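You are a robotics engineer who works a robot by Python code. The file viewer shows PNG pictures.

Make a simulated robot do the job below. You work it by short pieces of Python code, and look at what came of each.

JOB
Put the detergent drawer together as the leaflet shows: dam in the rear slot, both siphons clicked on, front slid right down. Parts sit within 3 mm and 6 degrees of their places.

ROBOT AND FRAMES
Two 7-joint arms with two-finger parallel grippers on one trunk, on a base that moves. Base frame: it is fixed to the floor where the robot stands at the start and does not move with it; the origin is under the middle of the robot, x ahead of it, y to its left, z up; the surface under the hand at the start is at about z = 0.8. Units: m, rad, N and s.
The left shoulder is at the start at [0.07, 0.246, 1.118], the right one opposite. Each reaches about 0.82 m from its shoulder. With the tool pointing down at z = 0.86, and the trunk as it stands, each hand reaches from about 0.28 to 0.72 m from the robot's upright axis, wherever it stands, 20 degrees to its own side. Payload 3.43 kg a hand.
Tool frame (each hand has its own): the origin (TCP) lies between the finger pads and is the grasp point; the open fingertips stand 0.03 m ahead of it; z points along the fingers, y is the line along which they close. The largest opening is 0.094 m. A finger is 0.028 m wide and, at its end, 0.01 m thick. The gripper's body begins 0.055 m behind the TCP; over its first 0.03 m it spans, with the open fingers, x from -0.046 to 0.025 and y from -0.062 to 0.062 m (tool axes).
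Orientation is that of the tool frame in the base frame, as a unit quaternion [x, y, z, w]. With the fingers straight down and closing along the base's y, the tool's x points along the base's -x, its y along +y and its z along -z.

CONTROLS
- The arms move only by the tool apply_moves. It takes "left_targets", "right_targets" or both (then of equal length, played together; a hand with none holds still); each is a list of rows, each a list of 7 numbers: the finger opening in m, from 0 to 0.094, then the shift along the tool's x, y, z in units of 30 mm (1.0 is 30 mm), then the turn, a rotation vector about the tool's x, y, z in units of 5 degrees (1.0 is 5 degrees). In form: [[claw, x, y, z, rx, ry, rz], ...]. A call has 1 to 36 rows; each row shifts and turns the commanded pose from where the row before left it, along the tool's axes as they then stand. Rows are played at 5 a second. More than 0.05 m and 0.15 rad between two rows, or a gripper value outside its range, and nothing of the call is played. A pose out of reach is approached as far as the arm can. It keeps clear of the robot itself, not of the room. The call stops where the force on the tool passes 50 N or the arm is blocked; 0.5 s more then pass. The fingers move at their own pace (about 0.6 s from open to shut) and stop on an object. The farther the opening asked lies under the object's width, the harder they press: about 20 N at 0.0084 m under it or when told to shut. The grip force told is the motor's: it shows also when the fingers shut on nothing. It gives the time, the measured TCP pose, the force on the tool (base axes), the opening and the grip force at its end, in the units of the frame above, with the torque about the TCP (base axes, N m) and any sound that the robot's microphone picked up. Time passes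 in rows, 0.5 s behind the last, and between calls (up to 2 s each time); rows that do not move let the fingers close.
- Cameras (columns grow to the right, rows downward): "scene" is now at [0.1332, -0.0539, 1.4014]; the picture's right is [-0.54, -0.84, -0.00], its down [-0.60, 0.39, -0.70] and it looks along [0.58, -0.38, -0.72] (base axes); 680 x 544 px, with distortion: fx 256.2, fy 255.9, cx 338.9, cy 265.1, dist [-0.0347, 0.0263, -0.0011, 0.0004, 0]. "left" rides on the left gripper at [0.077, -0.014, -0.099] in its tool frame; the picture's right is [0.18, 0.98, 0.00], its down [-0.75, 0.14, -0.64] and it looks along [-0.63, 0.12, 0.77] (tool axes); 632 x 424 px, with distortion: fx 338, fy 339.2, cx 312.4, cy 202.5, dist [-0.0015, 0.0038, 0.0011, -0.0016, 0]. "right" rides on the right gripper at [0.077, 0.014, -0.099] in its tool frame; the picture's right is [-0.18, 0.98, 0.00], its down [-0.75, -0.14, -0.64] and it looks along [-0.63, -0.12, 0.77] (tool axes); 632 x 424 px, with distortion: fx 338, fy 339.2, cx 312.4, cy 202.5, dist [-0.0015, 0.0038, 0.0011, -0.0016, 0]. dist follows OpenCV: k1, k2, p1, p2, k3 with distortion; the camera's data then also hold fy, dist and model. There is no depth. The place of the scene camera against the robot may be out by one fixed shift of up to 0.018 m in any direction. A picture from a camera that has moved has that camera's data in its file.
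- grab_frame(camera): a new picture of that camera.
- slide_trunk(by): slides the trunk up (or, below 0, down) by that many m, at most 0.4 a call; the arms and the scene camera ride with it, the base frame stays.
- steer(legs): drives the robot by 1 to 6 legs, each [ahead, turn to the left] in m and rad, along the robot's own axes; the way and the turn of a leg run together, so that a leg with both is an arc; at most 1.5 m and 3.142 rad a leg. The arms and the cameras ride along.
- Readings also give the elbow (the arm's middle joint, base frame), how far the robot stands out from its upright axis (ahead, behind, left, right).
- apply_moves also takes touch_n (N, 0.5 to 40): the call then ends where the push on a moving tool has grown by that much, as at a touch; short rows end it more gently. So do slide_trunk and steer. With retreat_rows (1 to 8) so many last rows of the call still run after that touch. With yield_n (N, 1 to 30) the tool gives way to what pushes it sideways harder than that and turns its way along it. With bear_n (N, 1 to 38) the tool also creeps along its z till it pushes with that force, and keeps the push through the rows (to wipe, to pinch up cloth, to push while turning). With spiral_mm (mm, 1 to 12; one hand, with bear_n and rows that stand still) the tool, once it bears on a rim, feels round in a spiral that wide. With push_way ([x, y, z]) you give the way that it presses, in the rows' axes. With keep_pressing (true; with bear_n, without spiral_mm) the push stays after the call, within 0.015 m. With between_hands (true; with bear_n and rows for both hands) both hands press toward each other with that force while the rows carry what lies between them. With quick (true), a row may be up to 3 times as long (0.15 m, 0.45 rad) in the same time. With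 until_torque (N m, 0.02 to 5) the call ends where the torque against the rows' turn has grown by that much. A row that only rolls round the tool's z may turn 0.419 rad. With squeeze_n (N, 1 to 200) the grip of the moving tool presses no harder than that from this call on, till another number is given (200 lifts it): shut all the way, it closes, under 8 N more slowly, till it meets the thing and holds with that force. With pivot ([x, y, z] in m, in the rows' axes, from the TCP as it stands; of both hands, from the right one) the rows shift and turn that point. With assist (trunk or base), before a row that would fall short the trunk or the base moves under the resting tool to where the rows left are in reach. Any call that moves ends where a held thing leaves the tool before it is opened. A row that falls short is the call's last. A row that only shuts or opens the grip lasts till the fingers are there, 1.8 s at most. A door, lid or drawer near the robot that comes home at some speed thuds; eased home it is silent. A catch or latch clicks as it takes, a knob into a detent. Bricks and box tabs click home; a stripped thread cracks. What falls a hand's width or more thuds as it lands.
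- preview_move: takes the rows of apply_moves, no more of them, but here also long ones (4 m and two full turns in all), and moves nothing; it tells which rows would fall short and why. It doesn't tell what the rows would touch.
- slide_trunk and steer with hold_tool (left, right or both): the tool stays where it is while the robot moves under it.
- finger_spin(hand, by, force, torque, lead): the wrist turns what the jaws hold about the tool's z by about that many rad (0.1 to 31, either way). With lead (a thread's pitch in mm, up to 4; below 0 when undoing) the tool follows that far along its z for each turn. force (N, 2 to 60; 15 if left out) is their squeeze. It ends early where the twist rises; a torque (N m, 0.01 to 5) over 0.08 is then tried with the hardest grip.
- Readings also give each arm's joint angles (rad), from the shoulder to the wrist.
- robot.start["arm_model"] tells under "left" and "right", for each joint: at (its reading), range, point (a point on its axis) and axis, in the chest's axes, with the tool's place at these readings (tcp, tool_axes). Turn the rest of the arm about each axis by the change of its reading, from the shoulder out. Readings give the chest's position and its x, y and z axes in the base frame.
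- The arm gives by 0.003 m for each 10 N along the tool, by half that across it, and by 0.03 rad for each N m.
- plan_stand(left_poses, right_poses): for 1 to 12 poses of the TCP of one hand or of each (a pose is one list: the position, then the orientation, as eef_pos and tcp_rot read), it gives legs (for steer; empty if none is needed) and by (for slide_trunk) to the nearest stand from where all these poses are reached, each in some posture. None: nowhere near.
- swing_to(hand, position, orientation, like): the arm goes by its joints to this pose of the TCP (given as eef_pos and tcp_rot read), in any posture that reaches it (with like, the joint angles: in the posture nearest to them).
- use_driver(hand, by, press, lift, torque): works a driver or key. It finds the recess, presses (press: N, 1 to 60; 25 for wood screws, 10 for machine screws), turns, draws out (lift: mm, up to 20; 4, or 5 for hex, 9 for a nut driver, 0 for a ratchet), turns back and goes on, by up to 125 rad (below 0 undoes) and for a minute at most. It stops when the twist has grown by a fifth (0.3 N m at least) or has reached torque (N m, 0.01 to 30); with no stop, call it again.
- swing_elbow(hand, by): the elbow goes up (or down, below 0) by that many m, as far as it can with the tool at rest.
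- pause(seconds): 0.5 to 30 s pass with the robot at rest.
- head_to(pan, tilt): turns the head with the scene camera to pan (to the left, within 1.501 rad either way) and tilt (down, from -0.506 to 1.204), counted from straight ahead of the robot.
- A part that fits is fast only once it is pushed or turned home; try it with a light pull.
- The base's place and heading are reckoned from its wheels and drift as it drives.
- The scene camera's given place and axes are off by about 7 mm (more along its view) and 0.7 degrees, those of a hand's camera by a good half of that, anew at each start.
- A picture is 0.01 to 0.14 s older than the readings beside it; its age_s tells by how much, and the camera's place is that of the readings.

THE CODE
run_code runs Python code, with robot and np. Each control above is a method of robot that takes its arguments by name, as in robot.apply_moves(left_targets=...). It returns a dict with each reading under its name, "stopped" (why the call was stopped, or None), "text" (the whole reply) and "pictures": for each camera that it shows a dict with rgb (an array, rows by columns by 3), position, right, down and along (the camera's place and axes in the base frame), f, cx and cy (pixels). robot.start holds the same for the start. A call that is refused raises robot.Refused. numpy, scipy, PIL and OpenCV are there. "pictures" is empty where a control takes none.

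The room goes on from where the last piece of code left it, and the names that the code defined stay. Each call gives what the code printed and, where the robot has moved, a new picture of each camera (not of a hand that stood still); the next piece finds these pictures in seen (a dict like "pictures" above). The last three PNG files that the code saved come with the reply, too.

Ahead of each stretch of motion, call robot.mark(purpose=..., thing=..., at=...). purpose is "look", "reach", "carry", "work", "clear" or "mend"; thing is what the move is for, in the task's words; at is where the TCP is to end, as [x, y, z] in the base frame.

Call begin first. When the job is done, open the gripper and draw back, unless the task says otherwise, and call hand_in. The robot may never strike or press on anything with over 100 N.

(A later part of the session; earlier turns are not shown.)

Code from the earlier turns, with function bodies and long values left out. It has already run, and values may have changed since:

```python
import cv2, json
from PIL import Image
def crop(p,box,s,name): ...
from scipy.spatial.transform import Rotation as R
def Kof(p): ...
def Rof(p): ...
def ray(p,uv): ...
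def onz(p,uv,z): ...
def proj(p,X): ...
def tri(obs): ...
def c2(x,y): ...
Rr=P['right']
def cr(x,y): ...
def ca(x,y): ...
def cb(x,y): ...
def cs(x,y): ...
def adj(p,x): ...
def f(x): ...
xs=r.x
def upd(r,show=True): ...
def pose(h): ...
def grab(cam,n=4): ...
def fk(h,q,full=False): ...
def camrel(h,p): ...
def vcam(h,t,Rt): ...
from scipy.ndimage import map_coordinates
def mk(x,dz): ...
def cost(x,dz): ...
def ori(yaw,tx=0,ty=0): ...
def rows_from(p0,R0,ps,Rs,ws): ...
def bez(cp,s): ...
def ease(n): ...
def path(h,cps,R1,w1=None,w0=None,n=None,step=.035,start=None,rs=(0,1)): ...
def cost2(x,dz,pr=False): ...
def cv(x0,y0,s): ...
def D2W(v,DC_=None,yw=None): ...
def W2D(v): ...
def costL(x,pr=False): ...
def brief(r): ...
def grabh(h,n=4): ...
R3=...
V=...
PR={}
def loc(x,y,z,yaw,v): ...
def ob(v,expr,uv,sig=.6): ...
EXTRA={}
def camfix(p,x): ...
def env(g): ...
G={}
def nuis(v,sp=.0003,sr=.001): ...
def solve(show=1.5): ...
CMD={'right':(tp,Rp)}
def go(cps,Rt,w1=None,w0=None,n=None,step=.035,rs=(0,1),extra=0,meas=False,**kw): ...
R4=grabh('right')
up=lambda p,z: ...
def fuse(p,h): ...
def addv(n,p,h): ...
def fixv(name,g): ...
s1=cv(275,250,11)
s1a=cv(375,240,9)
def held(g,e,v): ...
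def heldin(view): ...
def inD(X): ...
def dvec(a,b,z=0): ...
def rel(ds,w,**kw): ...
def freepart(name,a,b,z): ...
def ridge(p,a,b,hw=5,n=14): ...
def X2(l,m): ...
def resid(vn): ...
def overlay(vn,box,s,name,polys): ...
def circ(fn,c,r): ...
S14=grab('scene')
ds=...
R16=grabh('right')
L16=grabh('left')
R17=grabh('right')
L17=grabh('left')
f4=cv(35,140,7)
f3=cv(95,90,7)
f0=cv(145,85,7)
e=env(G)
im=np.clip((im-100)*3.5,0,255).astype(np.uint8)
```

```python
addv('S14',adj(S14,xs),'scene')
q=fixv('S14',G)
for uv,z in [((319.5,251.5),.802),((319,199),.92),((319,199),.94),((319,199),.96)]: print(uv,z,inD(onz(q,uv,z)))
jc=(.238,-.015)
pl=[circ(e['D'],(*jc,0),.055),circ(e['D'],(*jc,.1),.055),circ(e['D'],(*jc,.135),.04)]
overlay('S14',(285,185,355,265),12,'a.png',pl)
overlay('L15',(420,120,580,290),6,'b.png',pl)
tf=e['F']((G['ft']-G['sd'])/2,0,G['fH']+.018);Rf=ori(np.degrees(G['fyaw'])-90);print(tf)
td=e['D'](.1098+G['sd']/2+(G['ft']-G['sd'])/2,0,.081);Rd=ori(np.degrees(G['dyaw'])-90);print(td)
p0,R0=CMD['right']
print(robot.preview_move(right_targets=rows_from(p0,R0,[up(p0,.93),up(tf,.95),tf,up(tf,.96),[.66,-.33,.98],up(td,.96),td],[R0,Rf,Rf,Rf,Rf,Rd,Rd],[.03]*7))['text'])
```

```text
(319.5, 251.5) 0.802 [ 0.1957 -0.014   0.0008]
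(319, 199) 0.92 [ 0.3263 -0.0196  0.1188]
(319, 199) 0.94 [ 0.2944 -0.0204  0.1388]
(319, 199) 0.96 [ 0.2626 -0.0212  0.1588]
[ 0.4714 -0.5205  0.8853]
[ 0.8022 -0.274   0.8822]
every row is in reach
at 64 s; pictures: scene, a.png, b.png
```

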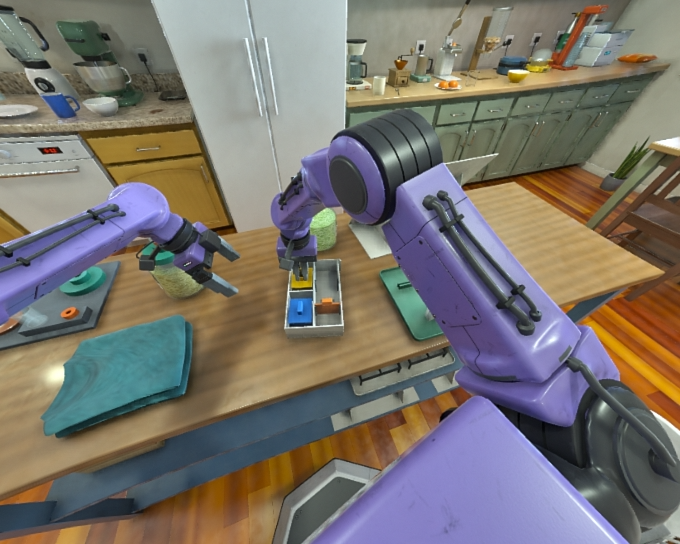

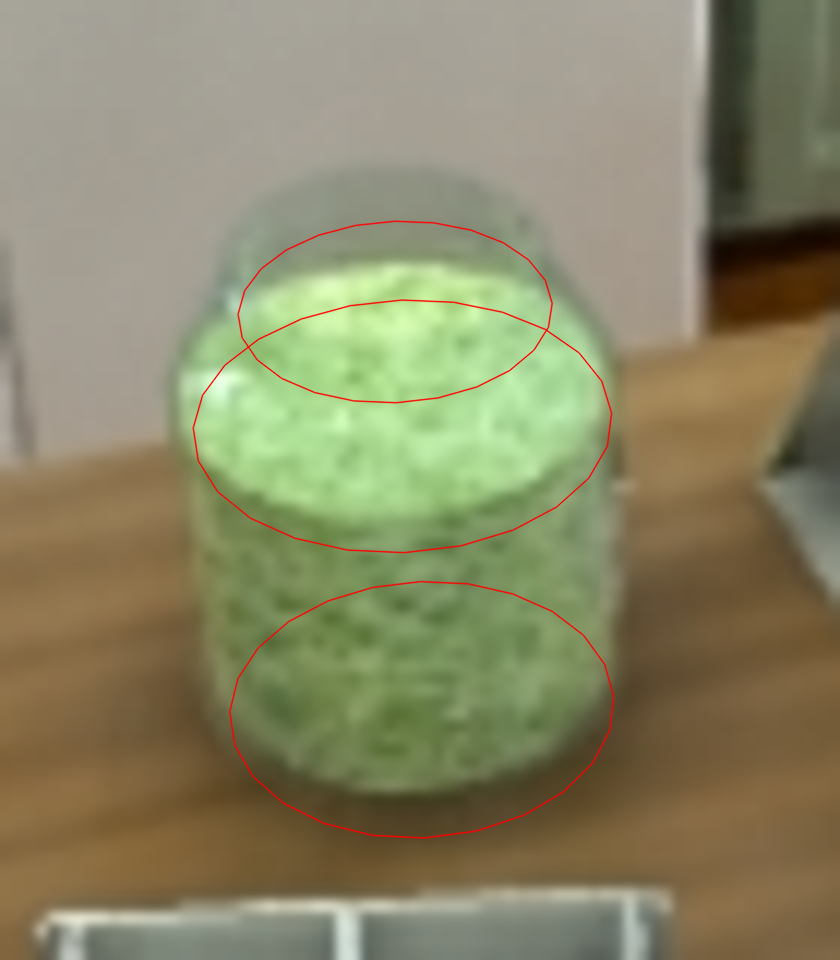

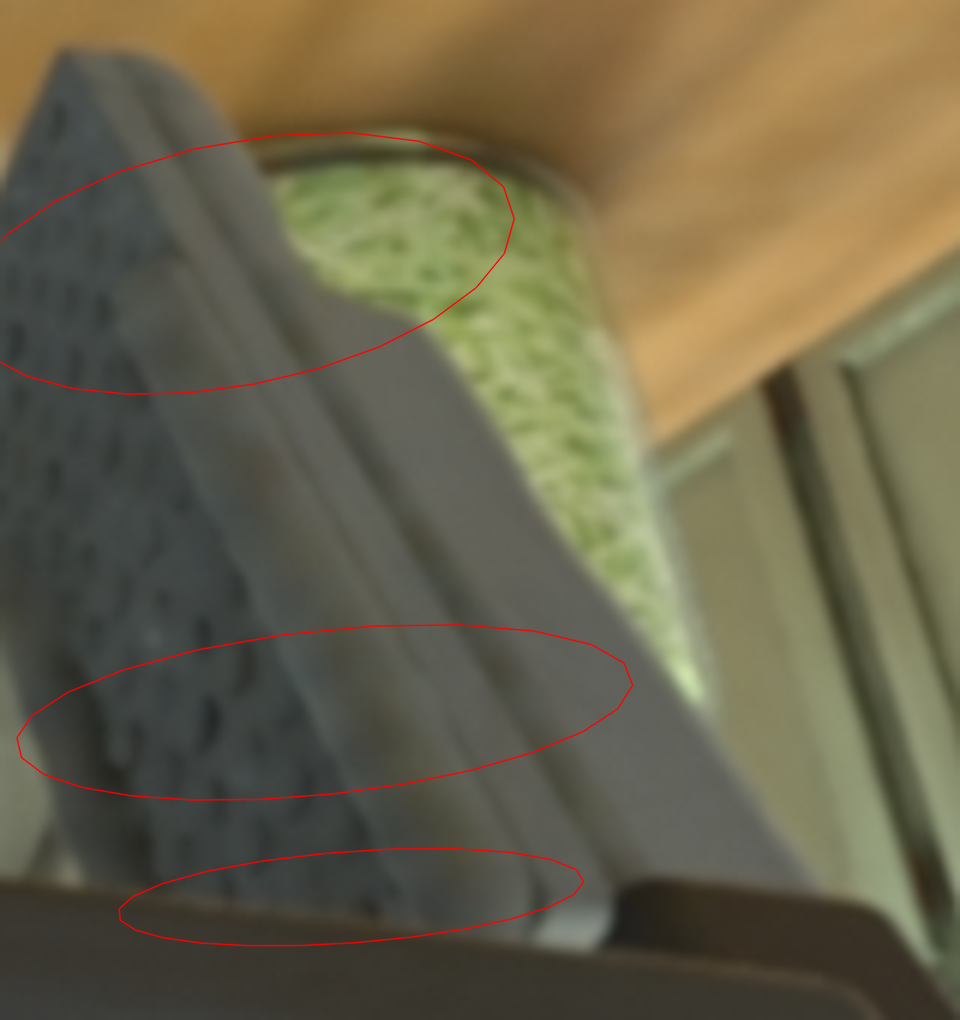

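```python
p0=CMD['right'][0]
robot.mark(purpose='clear',thing='yellow siphon',at=up(p0,.91).tolist())
r=rel([[0,0,-.0025],np.zeros(3),[0,0,.004],[0,0,.012],[0,0,.02]],[0]+[.024]*4)
robot.mark(purpose='reach',thing='front',at=tf.tolist())
CMD['right']=((CMD['right'][0]+pose('right')[0])/2,CMD['right'][1])
r=go([up(p0,.96),(.56,-.38,.98),up(tf,.97),up(tf,.96),up(tf,.925),tf],Rf,w0=.028,w1=.042,step=.042,rs=(0.03,.72))
R18=grabh('right');crop(R18,(180,0,460,270),4.5,'a.png')
S18=grab('scene');crop(S18,(410,270,510,335),12,'b.png');crop(S18,(275,250,355,345),11,'c.png')
```

```text
stopped None | pos [ 0.7621 -0.2118  0.908 ] yaw/tilt [-29.32   0.19  -0.17] F [-0.2, -0.1, -0.6] T [0.0, 0.0, 0.0] w 0.0239 g 0.0
right_joint angles: [2.295, -0.106, -0.017, 1.41, 0.386, -1.031, 0.789]
right joints allow a turn about the tool's z of: [1.571, -4.712]
stopped None | pos [ 0.4708 -0.5195  0.8854] yaw/tilt [-106.26    0.34    0.11] F [-0.5, -0.9, 0.6] T [0.01, 0.0, -0.03] w 0.0428 g 0.0
right_joint angles: [2.676, 0.284, -0.85, 2.133, 0.51, -0.609, 0.831]
right joints allow a turn about the tool's z of: [2.618, -4.363]
at 72 s; pictures: scene, right, a.png, b.png, c.png
```

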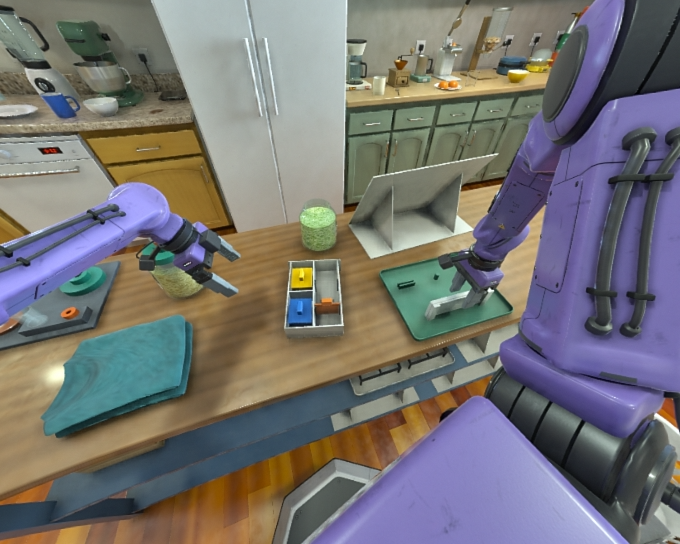

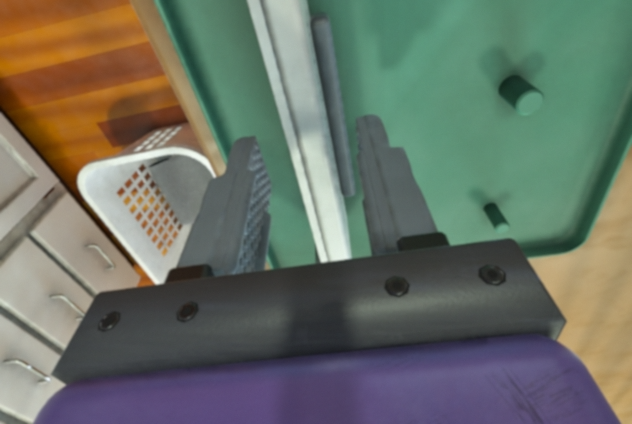

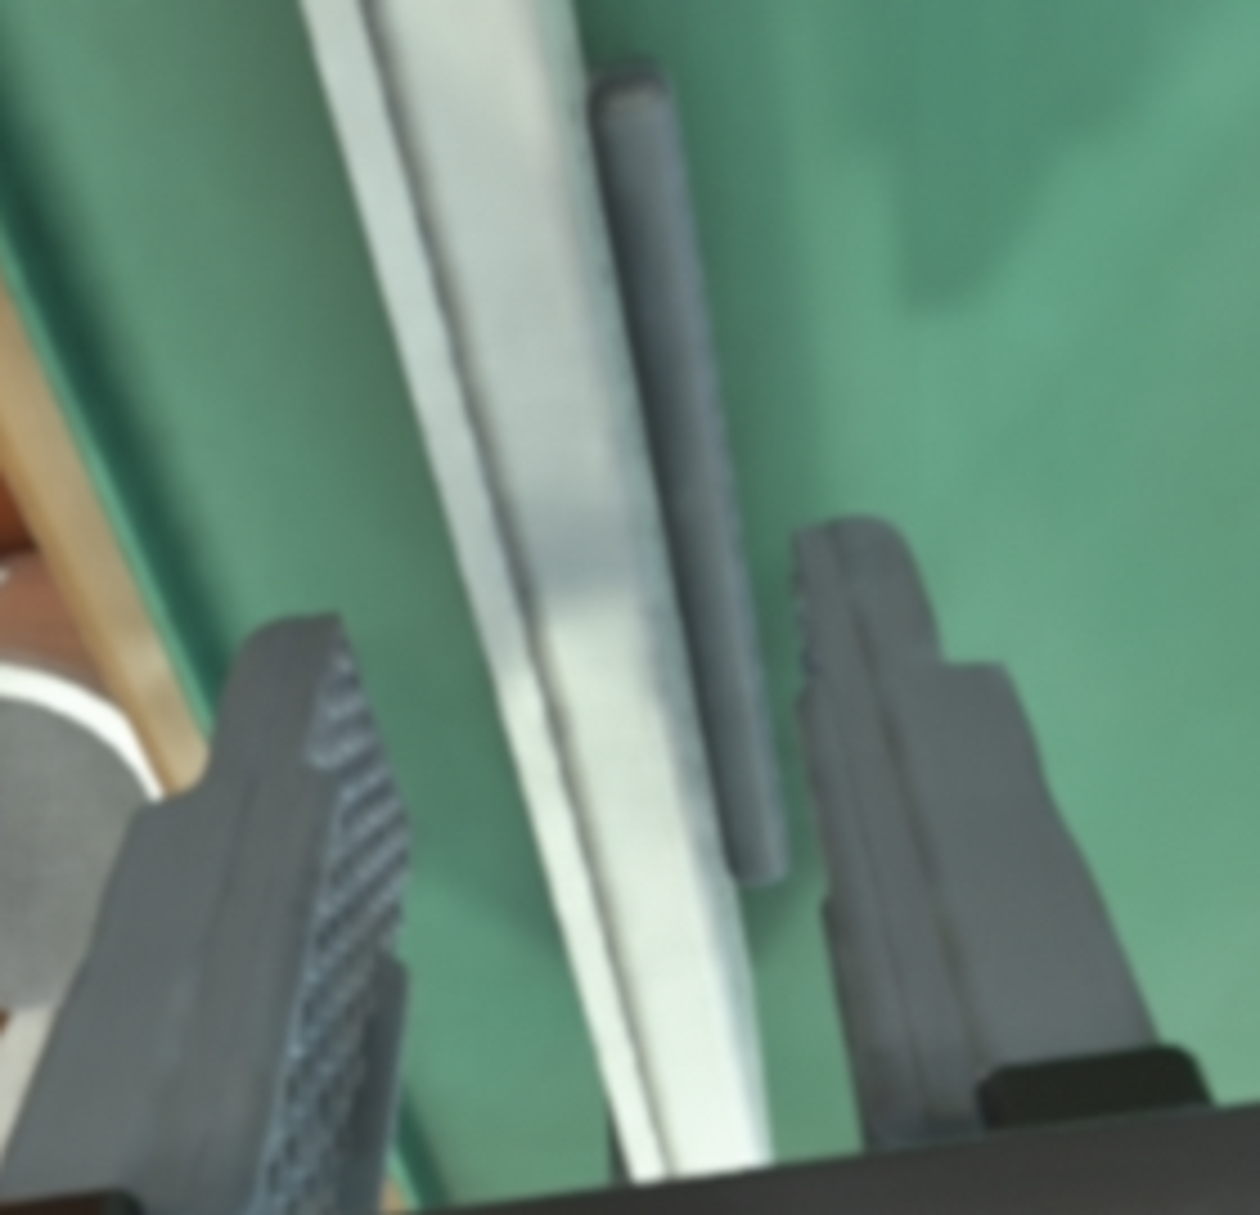

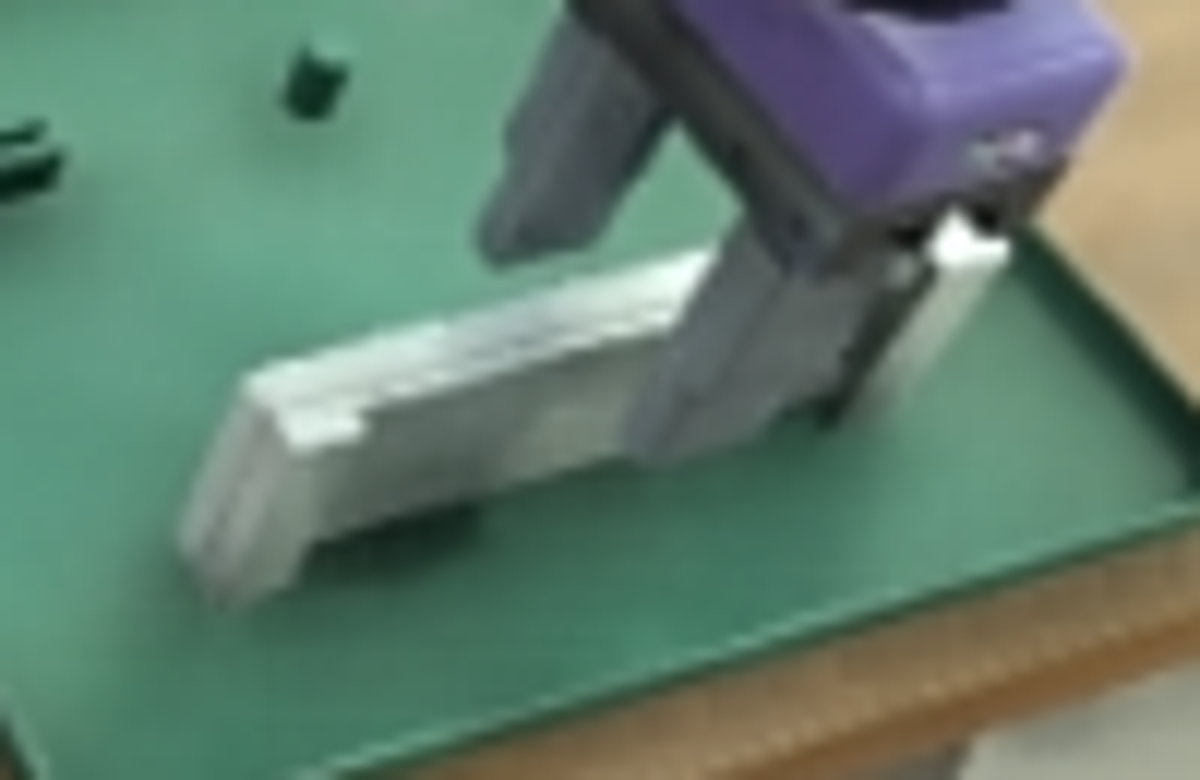

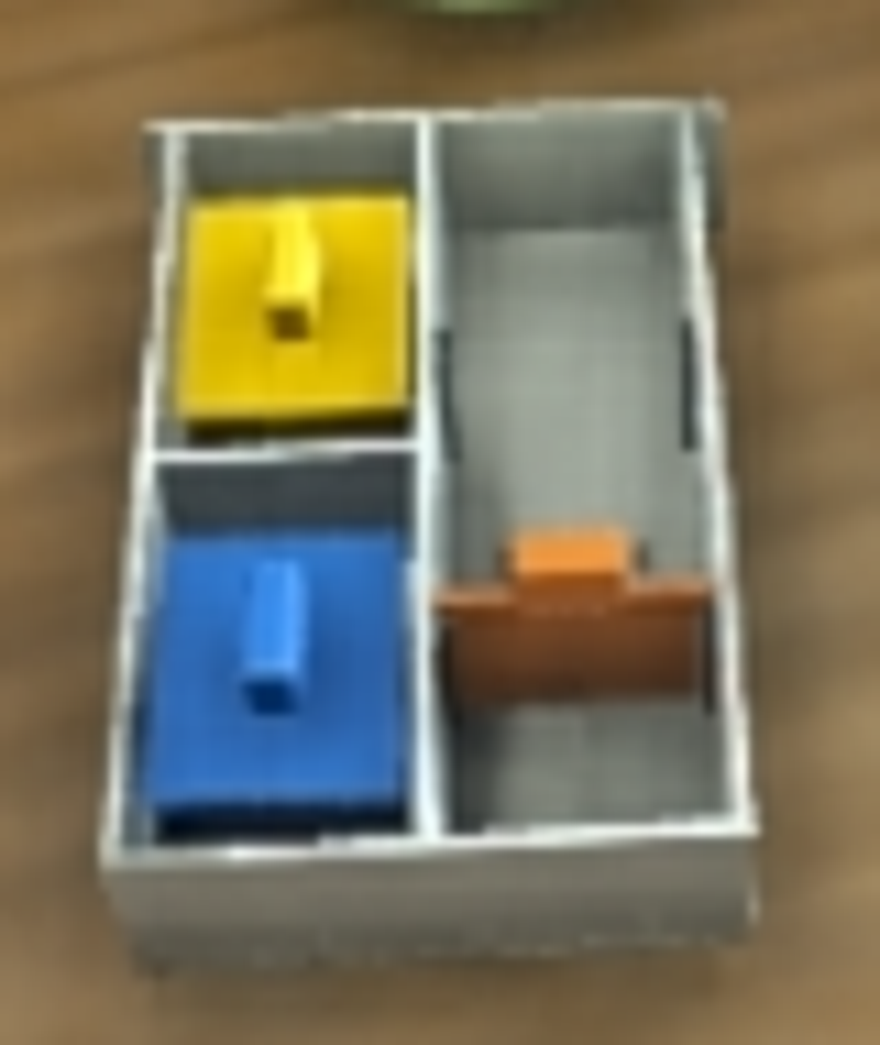

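```python
addv('R18',R18,'right');q=fixv('R18',G);r18=cv(180,0,4.5)
def intool(q,uv,z):
    t,Rt=q['tcp'];o,d=ray(q,uv);o=Rt.inv().apply(o-t);d=Rt.inv().apply(d);return o+d*(z-o[2])/d[2]
E=[intool(q,r18(*uv),z) for uv,z in [((302,5),.018),((632,1178),.018),((572,5),.021),((773,1160),.021)]];print(np.array(E)*1e3)
print([intool(q,r18(*uv),.058)*1e3 for uv in [(632,80),(760,886)]])
cy=np.mean(np.array(E)[:,1]);Rt=CMD['right'][1]
r=rel([Rt.apply([0,cy,0]),np.zeros(3),np.zeros(3)],[.028,.018,0],squeeze_n=200)
R19=grabh('right');crop(R19,(180,0,460,270),4.5,'a.png')
```

```text
[[ 65.3647  -7.59    18.    ]
 [-62.0088  -6.6995  18.    ]
 [ 61.3519  10.851   21.    ]
 [-65.6114  10.5532  21.    ]]
[array([48.4113, 13.8482, 58.    ]), array([-52.2078,  13.8487,  58.    ])]
stopped None | pos [ 0.4727 -0.5204  0.8863] yaw/tilt [-106.26    0.34    0.11] F [0.1, 0.5, 0.5] T [-0.03, 0.01, -0.02] w 0.0156 g 19.7
right_mean force: [0.06, 0.15, 0.24]
right_joint angles: [2.67, 0.284, -0.846, 2.126, 0.511, -0.616, 0.838]
right joints allow a turn about the tool's z of: [2.618, -4.363]
at 72 s; pictures: scene, right, a.png
```

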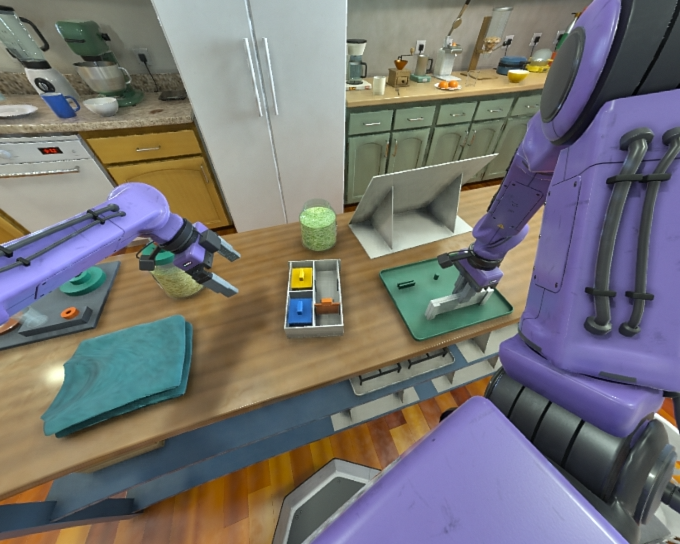

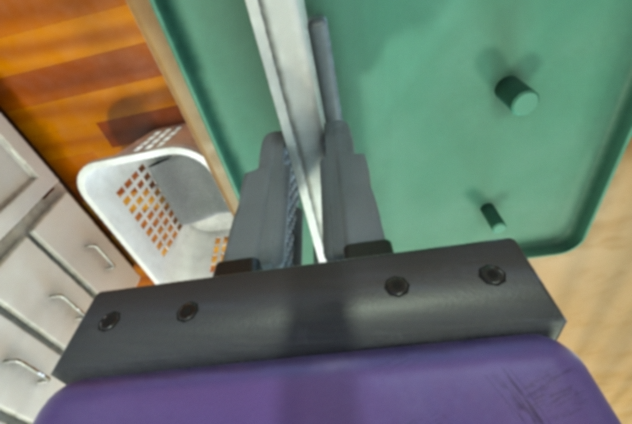

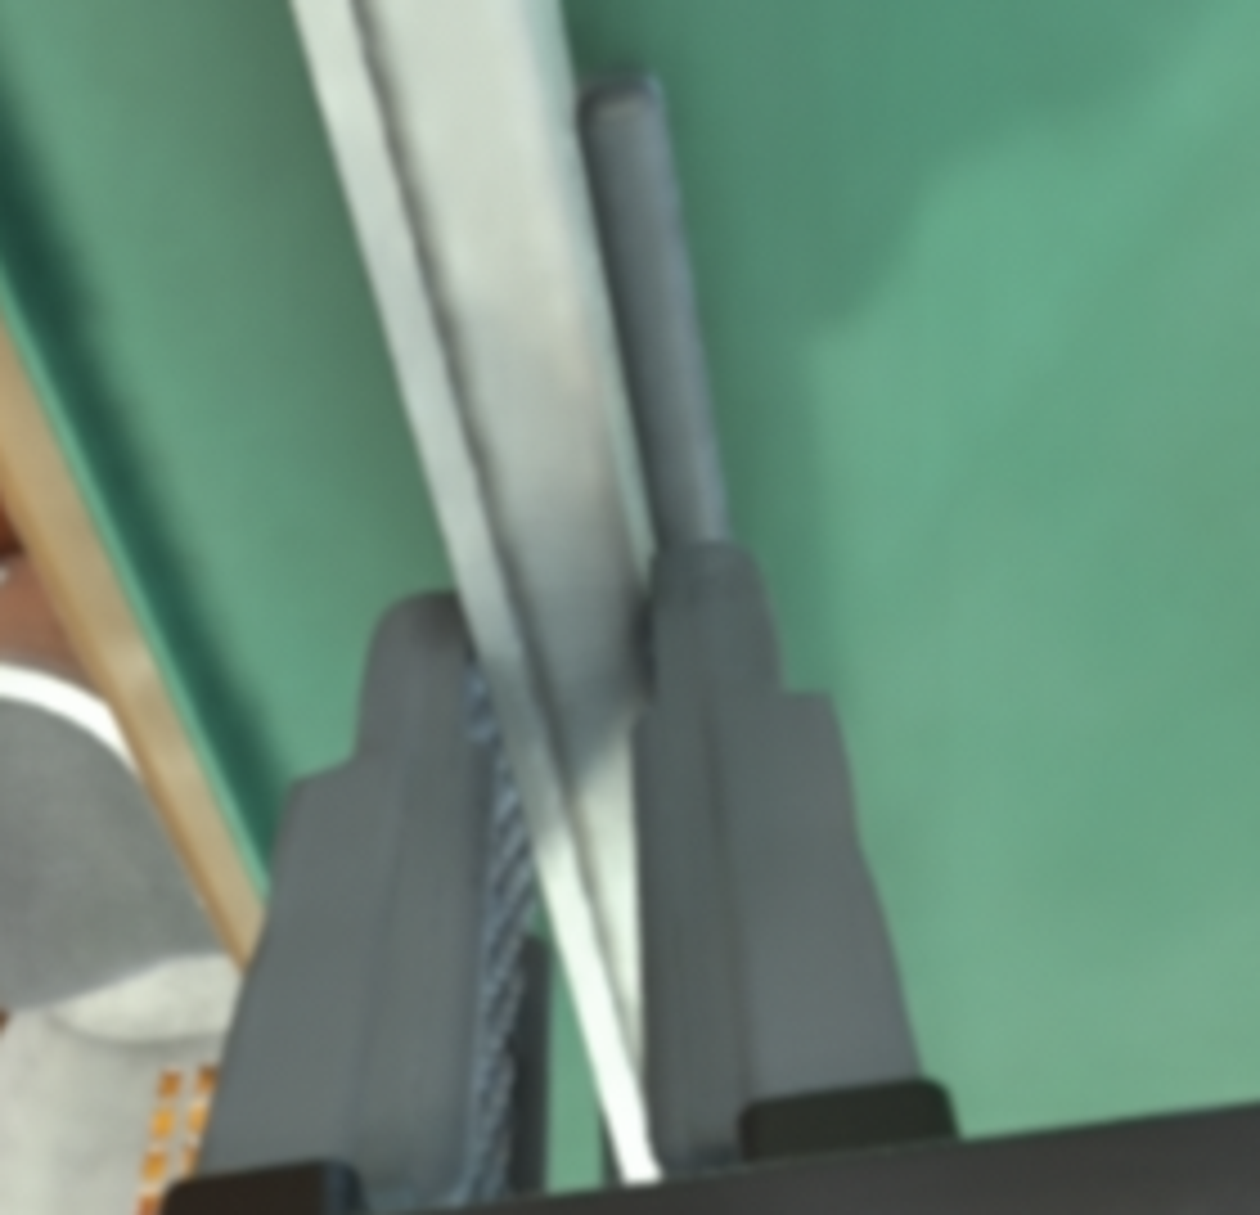

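```python
e=env(G);th=up(e['D'](.1153,.003,0),.940);Rd=ori(np.degrees(G['dyaw'])-90+.25)
robot.mark(purpose='carry',thing='front',at=th.tolist())
p0=CMD['right'][0]
cps=[up(p0,.93),up(p0,.98),(.62,-.31,.99),up(th,.99),up(th,.975),th]
rows,ps,Rs=path('right',cps,Rd,w0=0,w1=0,step=.032,rs=(.2,.85),start=CMD['right'])
print(len(rows),np.array([inD(p) for p in ps[-16::2]]))
r=go(cps,Rd,w0=0,w1=0,step=.032,rs=(.2,.85))
R20=grabh('right');L20=grabh('left');crop(R20,(80,0,400,240),4.5,'a.png');crop(L20,(330,80,470,250),7,'b.png')
S20=grab('scene');crop(S20,(275,220,355,290),15,'c.png')
```

```text
27 [[-0.0045 -0.2097  0.1727]
 [ 0.0203 -0.1512  0.178 ]
 [ 0.0472 -0.0974  0.1797]
 [ 0.0729 -0.0534  0.1778]
 [ 0.0942 -0.0223  0.1727]
 [ 0.1083 -0.0046  0.1641]
 [ 0.1145  0.0022  0.152 ]
 [ 0.1153  0.003   0.1408]]
stopped None | pos [ 0.804  -0.2709  0.9387] yaw/tilt [-118.66    0.2     0.12] F [-0.3, -1.1, -0.5] T [0.01, -0.03, -0.01] w 0.0156 g 20.3
right_joint angles: [2.171, -0.18, -0.347, 1.152, 0.801, -1.302, 2.173]
right joints allow a turn about the tool's z of: [0.873, -5.934]
at 78 s; pictures: scene, right, a.png, b.png, c.png
```

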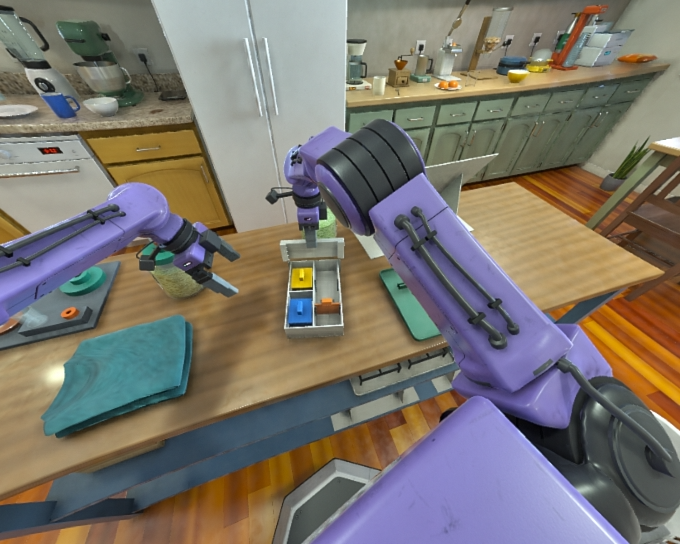

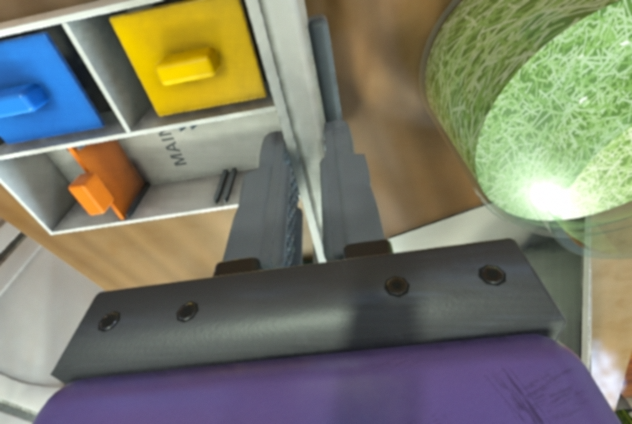

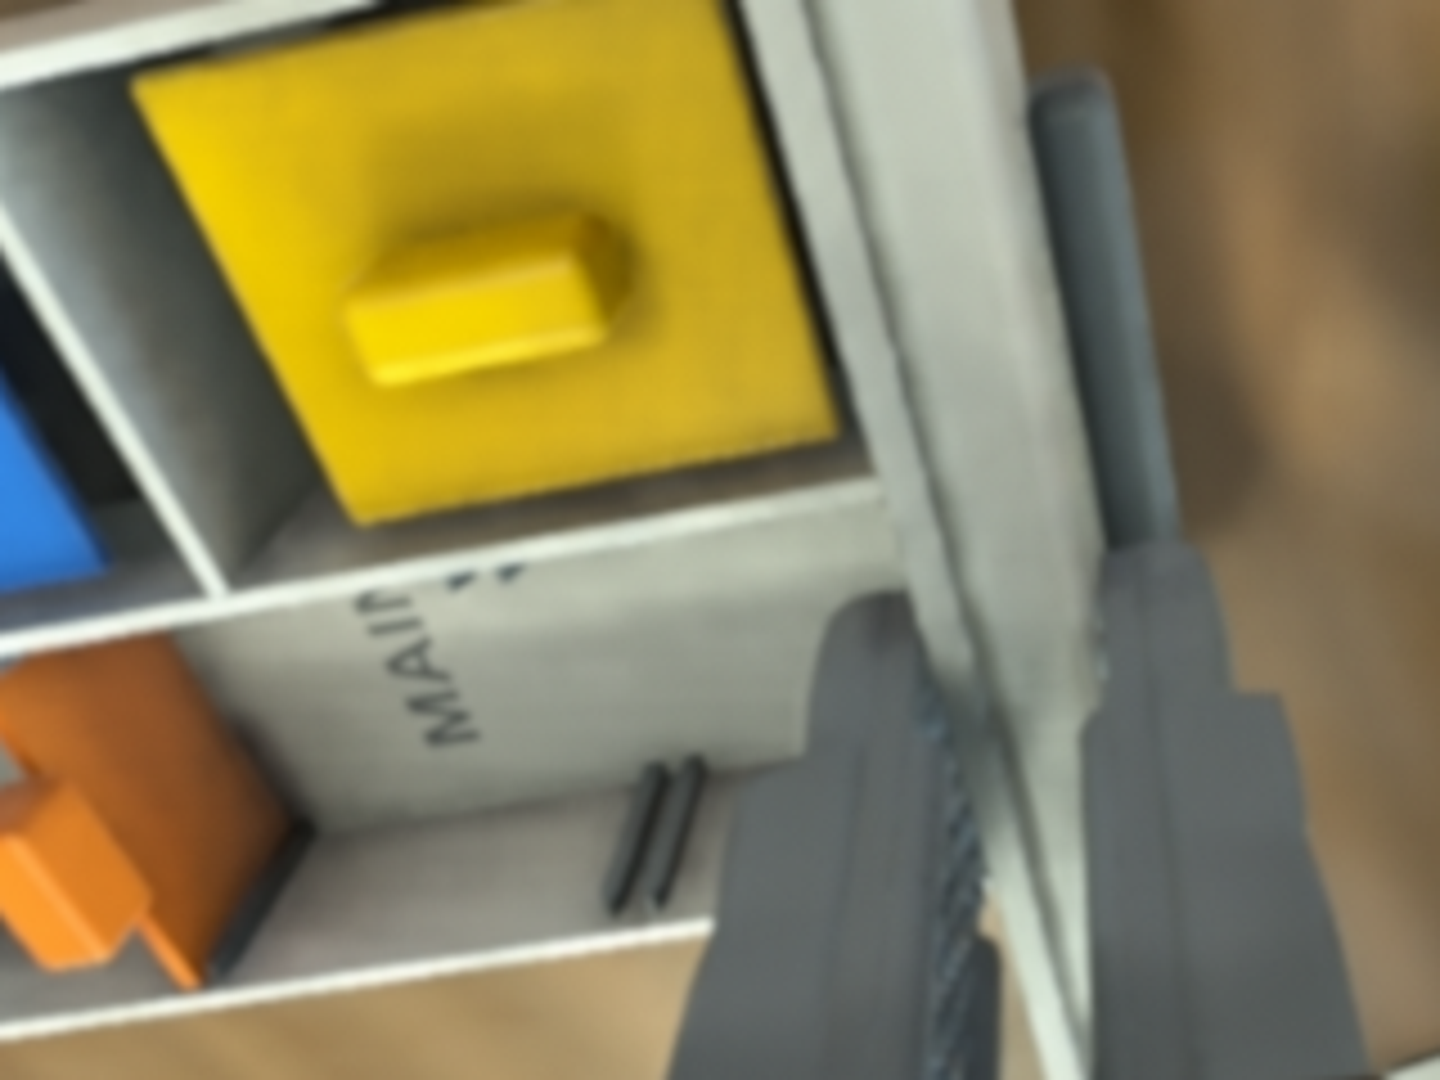

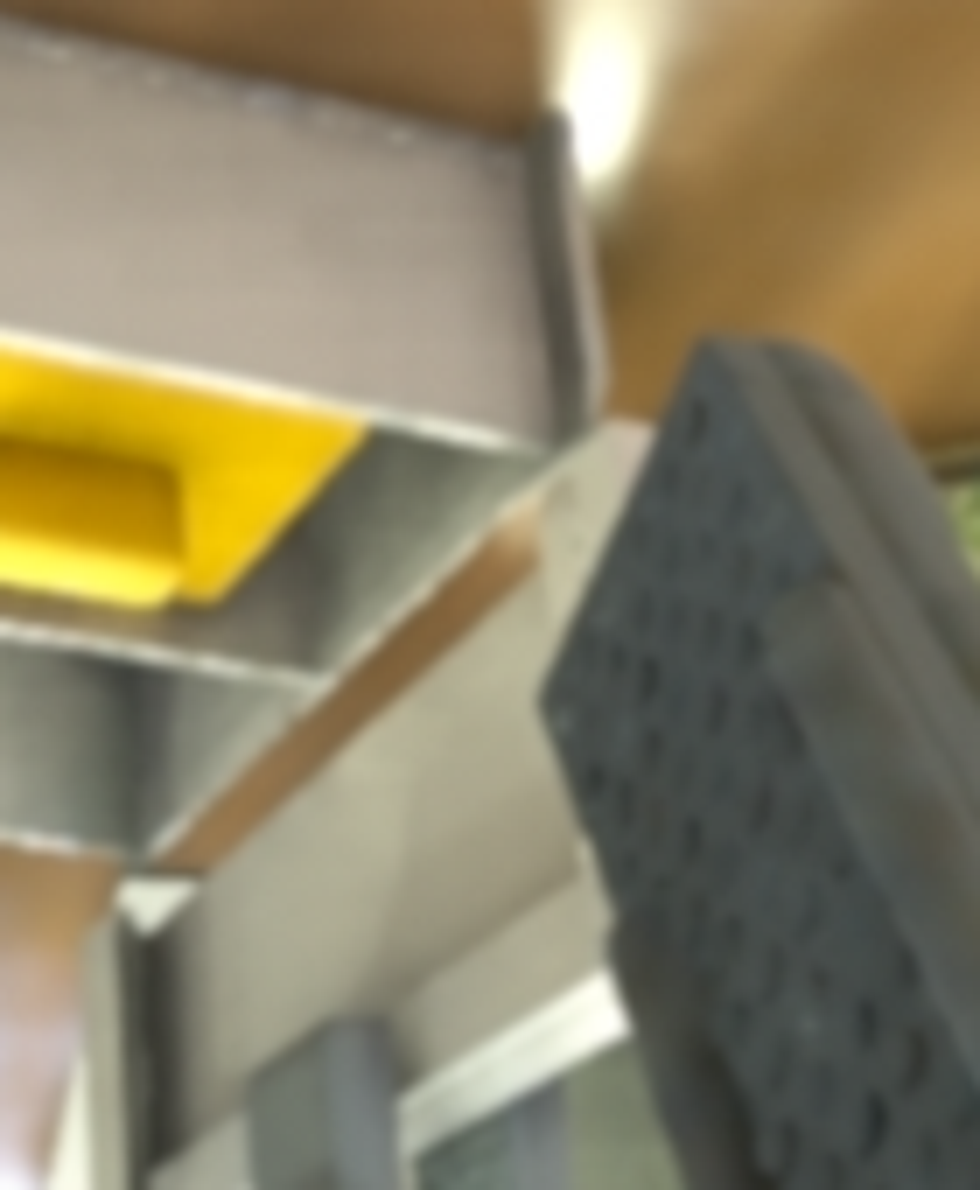

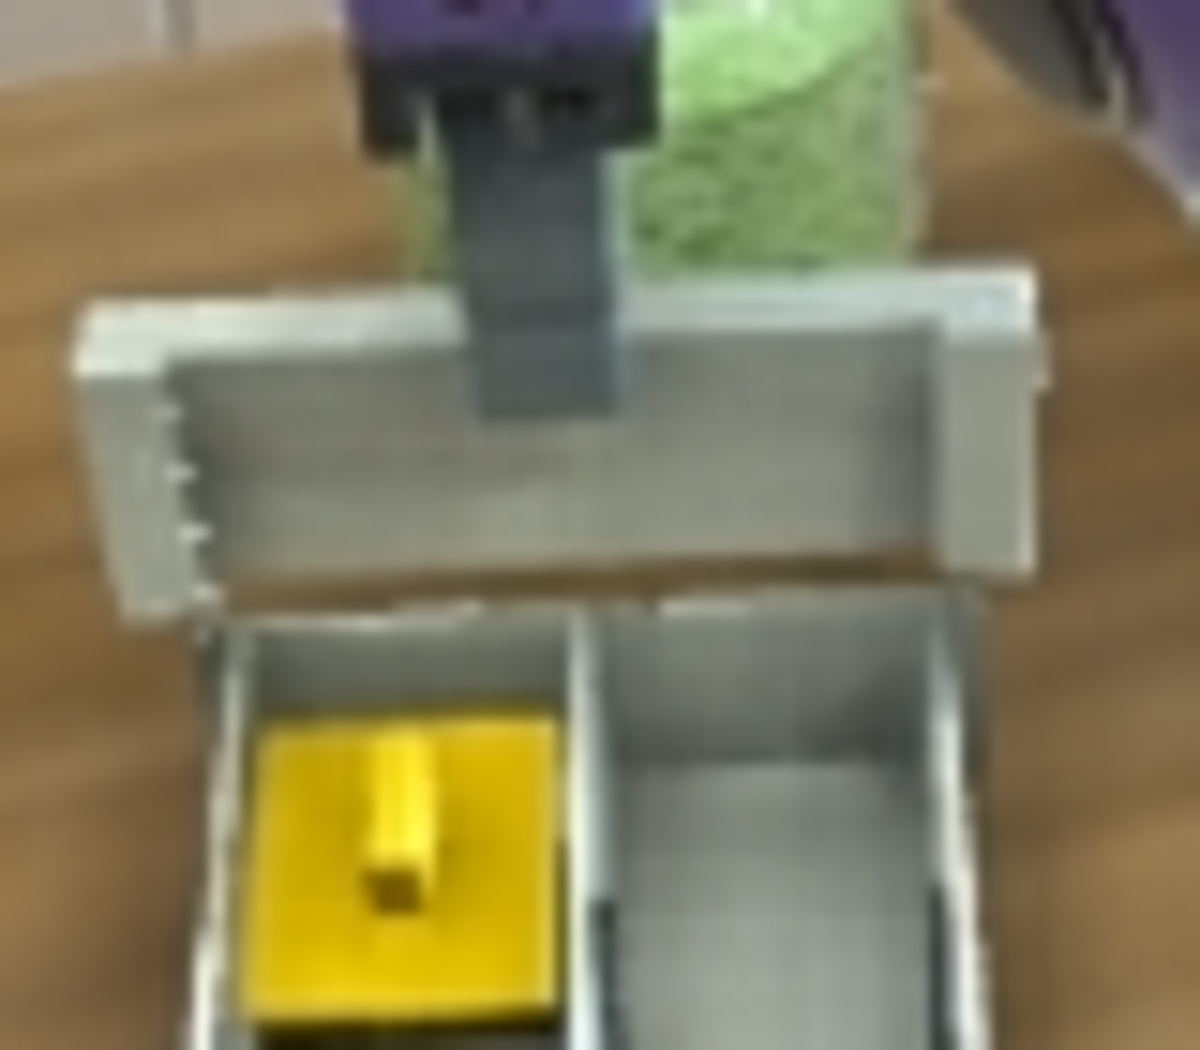

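```python
def edge(p,a,b,hw=3,n=16,ch=None):
    g=p['rgb'].astype(float); g=g.mean(2) if ch is None else g[...,ch]
    a=np.array(a,float);b=np.array(b,float);d=(b-a)/np.linalg.norm(b-a);nn=np.array([-d[1],d[0]]);out=[]
    s=np.arange(-hw-1.5,hw+1.51,.1)
    for t in np.linspace(0,1,n):
        c=a+(b-a)*t; pr=np.mean([map_coordinates(g,(c+k*d+s[:,None]*nn).T[::-1],order=1) for k in(-1,0,1)],0)
        gr=np.abs(np.gradient(cv2.GaussianBlur(pr.reshape(-1,1),(1,0),sigmaX=.1,sigmaY=6).ravel()))[15:-15]
        out.append(c+nn*s[15+gr.argmax()])
    out=np.array(out); vx,vy,x0,y0=cv2.fitLine(out.astype(np.float32),cv2.DIST_HUBER,0,.01,.01).ravel()
    return np.cross([x0,y0,1],[x0+vx*50,y0+vy*50,1])
def foot(l,p): n=l[:2]; p=np.array(p,float); return p-n*(n@p+l[2])/(n@n)
NL=[0]
def obline(v,fmt,a,b,fn,sig=.4,init=(0,0),**kw):
    l=fn(V[v][0],a,b,**kw)
    for p,i0 in zip((a,b),init):
        NL[0]+=1; k=f'_k{NL[0]}'; PR[k]=(i0,.1); ob(v,fmt.format(k),foot(l,p),sig)
    print(v,fmt,(foot(l,a)-a).round(1),(foot(l,b)-b).round(1))
PR.update(d2a=(0,.002),d2b=(0,.002),d2yaw=(0,.008))
EXTRA['D2']=lambda g,e,v:e['D'](*loc(g['d2a'],g['d2b'],0,g['d2yaw'],v))
def freepart2(name,a,b,z):
    PR.update({name+'a':(a,.005),name+'b':(b,.005),name+'z':(z,.005),name+'yaw':(0,.02),name+'rx':(0,.02),name+'ry':(0,.02)})
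    EXTRA[name]=lambda g,e,v:e['D2'](*(R.from_rotvec([g[name+'rx'],g[name+'ry'],g[name+'yaw']]).apply(v)+[g[name+'a'],g[name+'b'],g[name+'z']]))
freepart2('W',.112,0,.056)
addv('R20',R20,'right');addv('L20',L20,'left');addv('S20',adj(S20,xs),'scene')
a20=cv(80,0,4.5);l20=cv(330,80,7);s20=cv(275,220,15)
obline('R20','D2({},bm,H)',(5,157),a20(850,490),ridge,.3,(-.06,.09),hw=4)
obline('R20','D2({},-Wh+t/2,H)',(60,232),a20(690,928),ridge,.3,(-.1,.04),hw=3.5)
obline('R20','D2(am,{},H)',(68,30),a20(205,570),ridge,.3,(.06,.01),hw=4.5)
obline('R20','D2(-Lh+t/2,{},H)',(5,188),(45,228),ridge,.5,(-.02,-.06),hw=4)
obline('R20','W(-sd,{},fH)',a20(742,10),a20(868,440),edge,.4,(.06,.03))
ob('R20','W(-sd,_kA,fH)',a20(1035,1040),.6);PR['_kA']=(-.04,.1)
obline('R20','W(ft-.0005,{},fH-.003)',a20(1012,10),a20(1100,520),edge,.8,(.06,.02))
obline('L20','D2({},Wh-t/2,H)',(200,102),(400,143),ridge,.3,(-.07,.1),hw=3)
obline('L20','D2(am,{},H)',(289,128),(278,155),ridge,.3,(.06,.01),hw=4)
obline('L20','D2({},bm,H)',(200,148),l20(290,680),ridge,.3,(-.07,.1),hw=3)
obline('L20','D2({},-Wh+t/2,H)',(260,189.5),l20(70,847),ridge,.4,(0,.1),hw=3)
obline('L20','D2(Lh-t/2,{},H)',l20(500,510),l20(170,835),ridge,.4,(.06,-.06),hw=2.5)
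obline('L20','W(0,{},0)',l20(520,580),l20(225,858),edge,.4,(.05,-.06),hw=2,ch=2)
obline('L20','W(-sd,{},fH)',l20(590,978),l20(420,1092),edge,.6,(.05,.02),hw=2)
ob('L20','W(-cd,fW,0)',l20(607,422),.7);ob('L20','W(-cd,fi,.02)',l20(551,620),2);ob('L20','W(-cd,-fi,0)',l20(113,885),1)
for ex,uv in [('W(-cd,fW,0)',(123,620)),('W(-cd,-fW,0)',(1034,576)),('W(-cd,fW,fH)',(74,378)),('W(-cd,-fW,fH)',(1040,333))]: ob('S20',ex,s20(*uv),.4)
obline('S20','D2({},bm,H)',s20(580,640),(313.5,322),ridge,.2,(.1,-.1),hw=2)
obline('S20','D2({},Wh-t/2,H)',s20(234,650),(285.3,324),ridge,.3,(.1,-.1),hw=1.6)
obline('S20','D2({},-Wh+t/2,H)',s20(938,620),(342,321),ridge,.2,(.1,-.1),hw=2)
ob('S20','D2(Lh-t/2,bm,H)',s20(580,605),.4);ob('S20','D2(am,bm,H)',s1(427,444),.4);ob('S20','D2(-Lh+t/2,bm,H)',s1(429,840),.4)
solve()
resid('L20');resid('R20');resid('S20')
```

```text
R20 D2({},bm,H) [-0.1 -0.4] [0.1 0.4]
R20 D2({},-Wh+t/2,H) [-0.  -0.2] [0.  0.1]
R20 D2(am,{},H) [-0.3  0.2] [-0.  0.]
R20 D2(-Lh+t/2,{},H) [ 1.2 -1.1] [ 0.6 -0.6]
R20 W(-sd,{},fH) [ 0.2 -0. ] [-0.7  0.2]
R20 W(ft-.0005,{},fH-.003) [-0.9  0.2] [-0.3  0.1]
L20 D2({},Wh-t/2,H) [ 0.1 -0.7] [ 0.1 -0.5]
L20 D2(am,{},H) [0.1 0. ] [-0.1 -0.1]
L20 D2({},bm,H) [ 0.1 -0.8] [ 0.1 -0.4]
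L20 D2({},-Wh+t/2,H) [ 0.1 -0.8] [ 0.1 -0.4]
L20 D2(Lh-t/2,{},H) [0.2 0.2] [-0.3 -0.3]
L20 W(0,{},0) [0.3 0.3] [-0. -0.]
L20 W(-sd,{},fH) [0.  0.1] [-0.6 -0.9]
S20 D2({},bm,H) [0.1 0. ] [-0.4 -0. ]
S20 D2({},Wh-t/2,H) [0.2 0. ] [-0.4 -0. ]
S20 D2({},-Wh+t/2,H) [-0.  0.] [ 0. -0.]
right0 0.7±0.3; right1 0.5±0.7; right2 -6.8±0.8; right3 0.6±1.6; right4 2.6±1.3; right5 7.3±1.3; left0 0.3±0.5; left1 4.8±0.7; left2 6.0±0.9; left3 -2.8±1.9; left4 2.9±1.9; left5 -0.6±1.5; odo0 1.2±1.1; odo1 0.4±1.4; odo2 -2.4±2.0; xf 13.5±0.6; zf 29.5±0.8; wf 1.0±0.3; dx 700.8±0.3; dy -217.5±0.4; dyaw -29.05°±0.09; z0 801.5±1.1; H 48.4±0.6; Lh 111.1±0.2; Wh 69.5±0.2; t 2.6±0.2; Fh 75.2±0.2; bm 1.4±0.1; am -1.6±0.1; p1a -56.6±0.3; p2a 53.1±0.4; pb 34.8±0.3; ph 33.9±0.6; s1 -46.3±0.4; s2 32.4±0.3; sh 45.8±0.7; mx 601.7±0.4; my -463.7±0.4; myaw -15.98°±0.25; mz 808.5±1.3; mH 42.2±0.8; mW 32.8±0.2; mT 58.3±0.9; mtw 12.4±0.1; mtt 5.8±0.1; mlean 48.9±5.0; yx 574.6±0.4; yy -560.3±0.4; yyaw -15.76°±0.22; yz 841.6±1.1; yL 35.8±0.2; yW 29.1±0.1; yT 17.4±0.6; bx 549.9±0.5; by -646.3±0.5; byaw -15.86°±0.20; bz 842.7±1.1; bL 35.6±0.1; bW 28.8±0.1; scene0 -9.1±2.2; scene1 -7.0±2.9; scene2 -9.6±1.6; scene3 -6.9±4.2; scene4 7.3±3.0; scene5 2.9±2.0; fl 3.3±0.6; hx -0.4±0.4; hy -0.5±0.2; hz 66.6±1.2; hp 7.9±5.5; hr 4.8±6.8; Qa -53.7±0.3; Qb 35.8±0.3; Qz 93.4±0.7; Qyaw -0.26°±0.21; Qrx -9.5±7.7; Qry 2.5±6.0; tuL 38.0±0.5; Ua 53.8±0.3; Ub 33.8±0.3; Uz 91.9±0.7; Uyaw -0.11°±0.20; Urx -2.4±6.4; Ury 1.9±5.5; fx 467.7±0.6; fy -519.4±0.5; fyaw -16.00°±0.24; fz 804.4±1.1; fH 63.1±0.5; fW 87.8±0.3; fi 70.9±0.3; fc 78.4±0.4; cd 9.7±0.3; sd 5.0±0.3; ft 13.2±0.4; d2a -0.3±0.6; d2b 0.7±0.6; d2yaw 0.15°±0.10; Wa 113.3±0.6; Wb 0.8±0.6; Wz 57.6±0.8; Wyaw 0.48°±0.16; Wrx 4.0±5.1; Wry -3.1±9.3
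rms 0.7009033732164317
R0 D(-Lh+t/2,bm,H) [ 1.5 -0. ]
R0 F(ft,fW,fH) [-0.   2.1]
R0 F(ft,-fW,fH) [-0.5  2. ]
R1 D(-Lh+t/2,bm,H) [ 1.6 -1.1]
R3 F(-cd,fW,0) [-2.2  1. ]
R4 M(0,mW,mH) [0.5 2.6]
R4 F(-cd,fW,0) [-2.4  0.9]
R4 F(0,fW,0) [ 1.4 -0.7]
R6 D(-Lh+t,bm+t/2,fl) [1.5 0.8]
S1 F(ft,fW,fH) [-0.8 -1.3]
R8 Y(yL,yW,0) [-1.7  0.4]
R7 D(-Lh+t/2,bm,H) [-1.5  0.3]
R15 D(Lh-t,-Wh+t,fl) [-0.7  2.8]
L20 W(-cd,fi,.02) [-0.   1.6]
L20 W(-cd,-fi,0) [0.6 2.3]

L20 D2(_k13,Wh-t/2,H) [0.   0.02]
L20 D2(_k14,Wh-t/2,H) [-0.01  0.06]
L20 D2(am,_k15,H) [-0.15 -0.06]
L20 D2(am,_k16,H) [-0.01 -0.  ]
L20 D2(_k17,bm,H) [ 0.02 -0.1 ]
L20 D2(_k18,bm,H) [-0. -0.]
L20 D2(_k19,-Wh+t/2,H) [ 0.01 -0.07]
L20 D2(_k20,-Wh+t/2,H) [-0.01  0.05]
L20 D2(Lh-t/2,_k21,H) [0. 0.]
L20 D2(Lh-t/2,_k22,H) [0.34 0.35]
L20 W(0,_k23,0) [-0.08 -0.08]
L20 W(0,_k24,0) [-0.19 -0.21]
L20 W(-sd,_k25,fH) [0.01 0.01]
L20 W(-sd,_k26,fH) [0. 0.]
L20 W(-cd,fW,0) [ 0.42 -0.11]
L20 W(-cd,fi,.02) [-0.01  1.55]
L20 W(-cd,-fi,0) [0.58 2.35]
R20 D2(_k1,bm,H) [0. 0.]
R20 D2(_k2,bm,H) [0.01 0.06]
R20 D2(_k3,-Wh+t/2,H) [0.01 0.06]
R20 D2(_k4,-Wh+t/2,H) [-0.01 -0.07]
R20 D2(am,_k5,H) [ 0.05 -0.03]
R20 D2(am,_k6,H) [ 0.03 -0.02]
R20 D2(-Lh+t/2,_k7,H) [-0.05  0.05]
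R20 D2(-Lh+t/2,_k8,H) [-0.12  0.11]
R20 W(-sd,_k9,fH) [ 0.02 -0.  ]
R20 W(-sd,_k10,fH) [ 0.08 -0.02]
R20 W(-sd,_kA,fH) [-0.01  0.01]
R20 W(ft-.0005,_k11,fH-.003) [-0.7   0.12]
R20 W(ft-.0005,_k12,fH-.003) [ 0.33 -0.06]
S20 W(-cd,fW,0) [ 0.2  -0.12]
S20 W(-cd,-fW,0) [-0.07 -0.  ]
S20 W(-cd,fW,fH) [-0.03 -0.13]
S20 W(-cd,-fW,fH) [0.01 0.07]
S20 D2(_k27,bm,H) [-0.05 -0.  ]
S20 D2(_k28,bm,H) [-0.01 -0.  ]
S20 D2(_k29,Wh-t/2,H) [0.07 0.01]
S20 D2(_k30,Wh-t/2,H) [0.13 0.01]
S20 D2(_k31,-Wh+t/2,H) [-0.01  0.  ]
S20 D2(_k32,-Wh+t/2,H) [ 0.09 -0.01]
S20 D2(Lh-t/2,bm,H) [0.11 0.16]
S20 D2(am,bm,H) [-0.17 -0.01]
S20 D2(-Lh+t/2,bm,H) [-0.46  0.04]
at 78 s; pictures: none, as the robot has not moved
```

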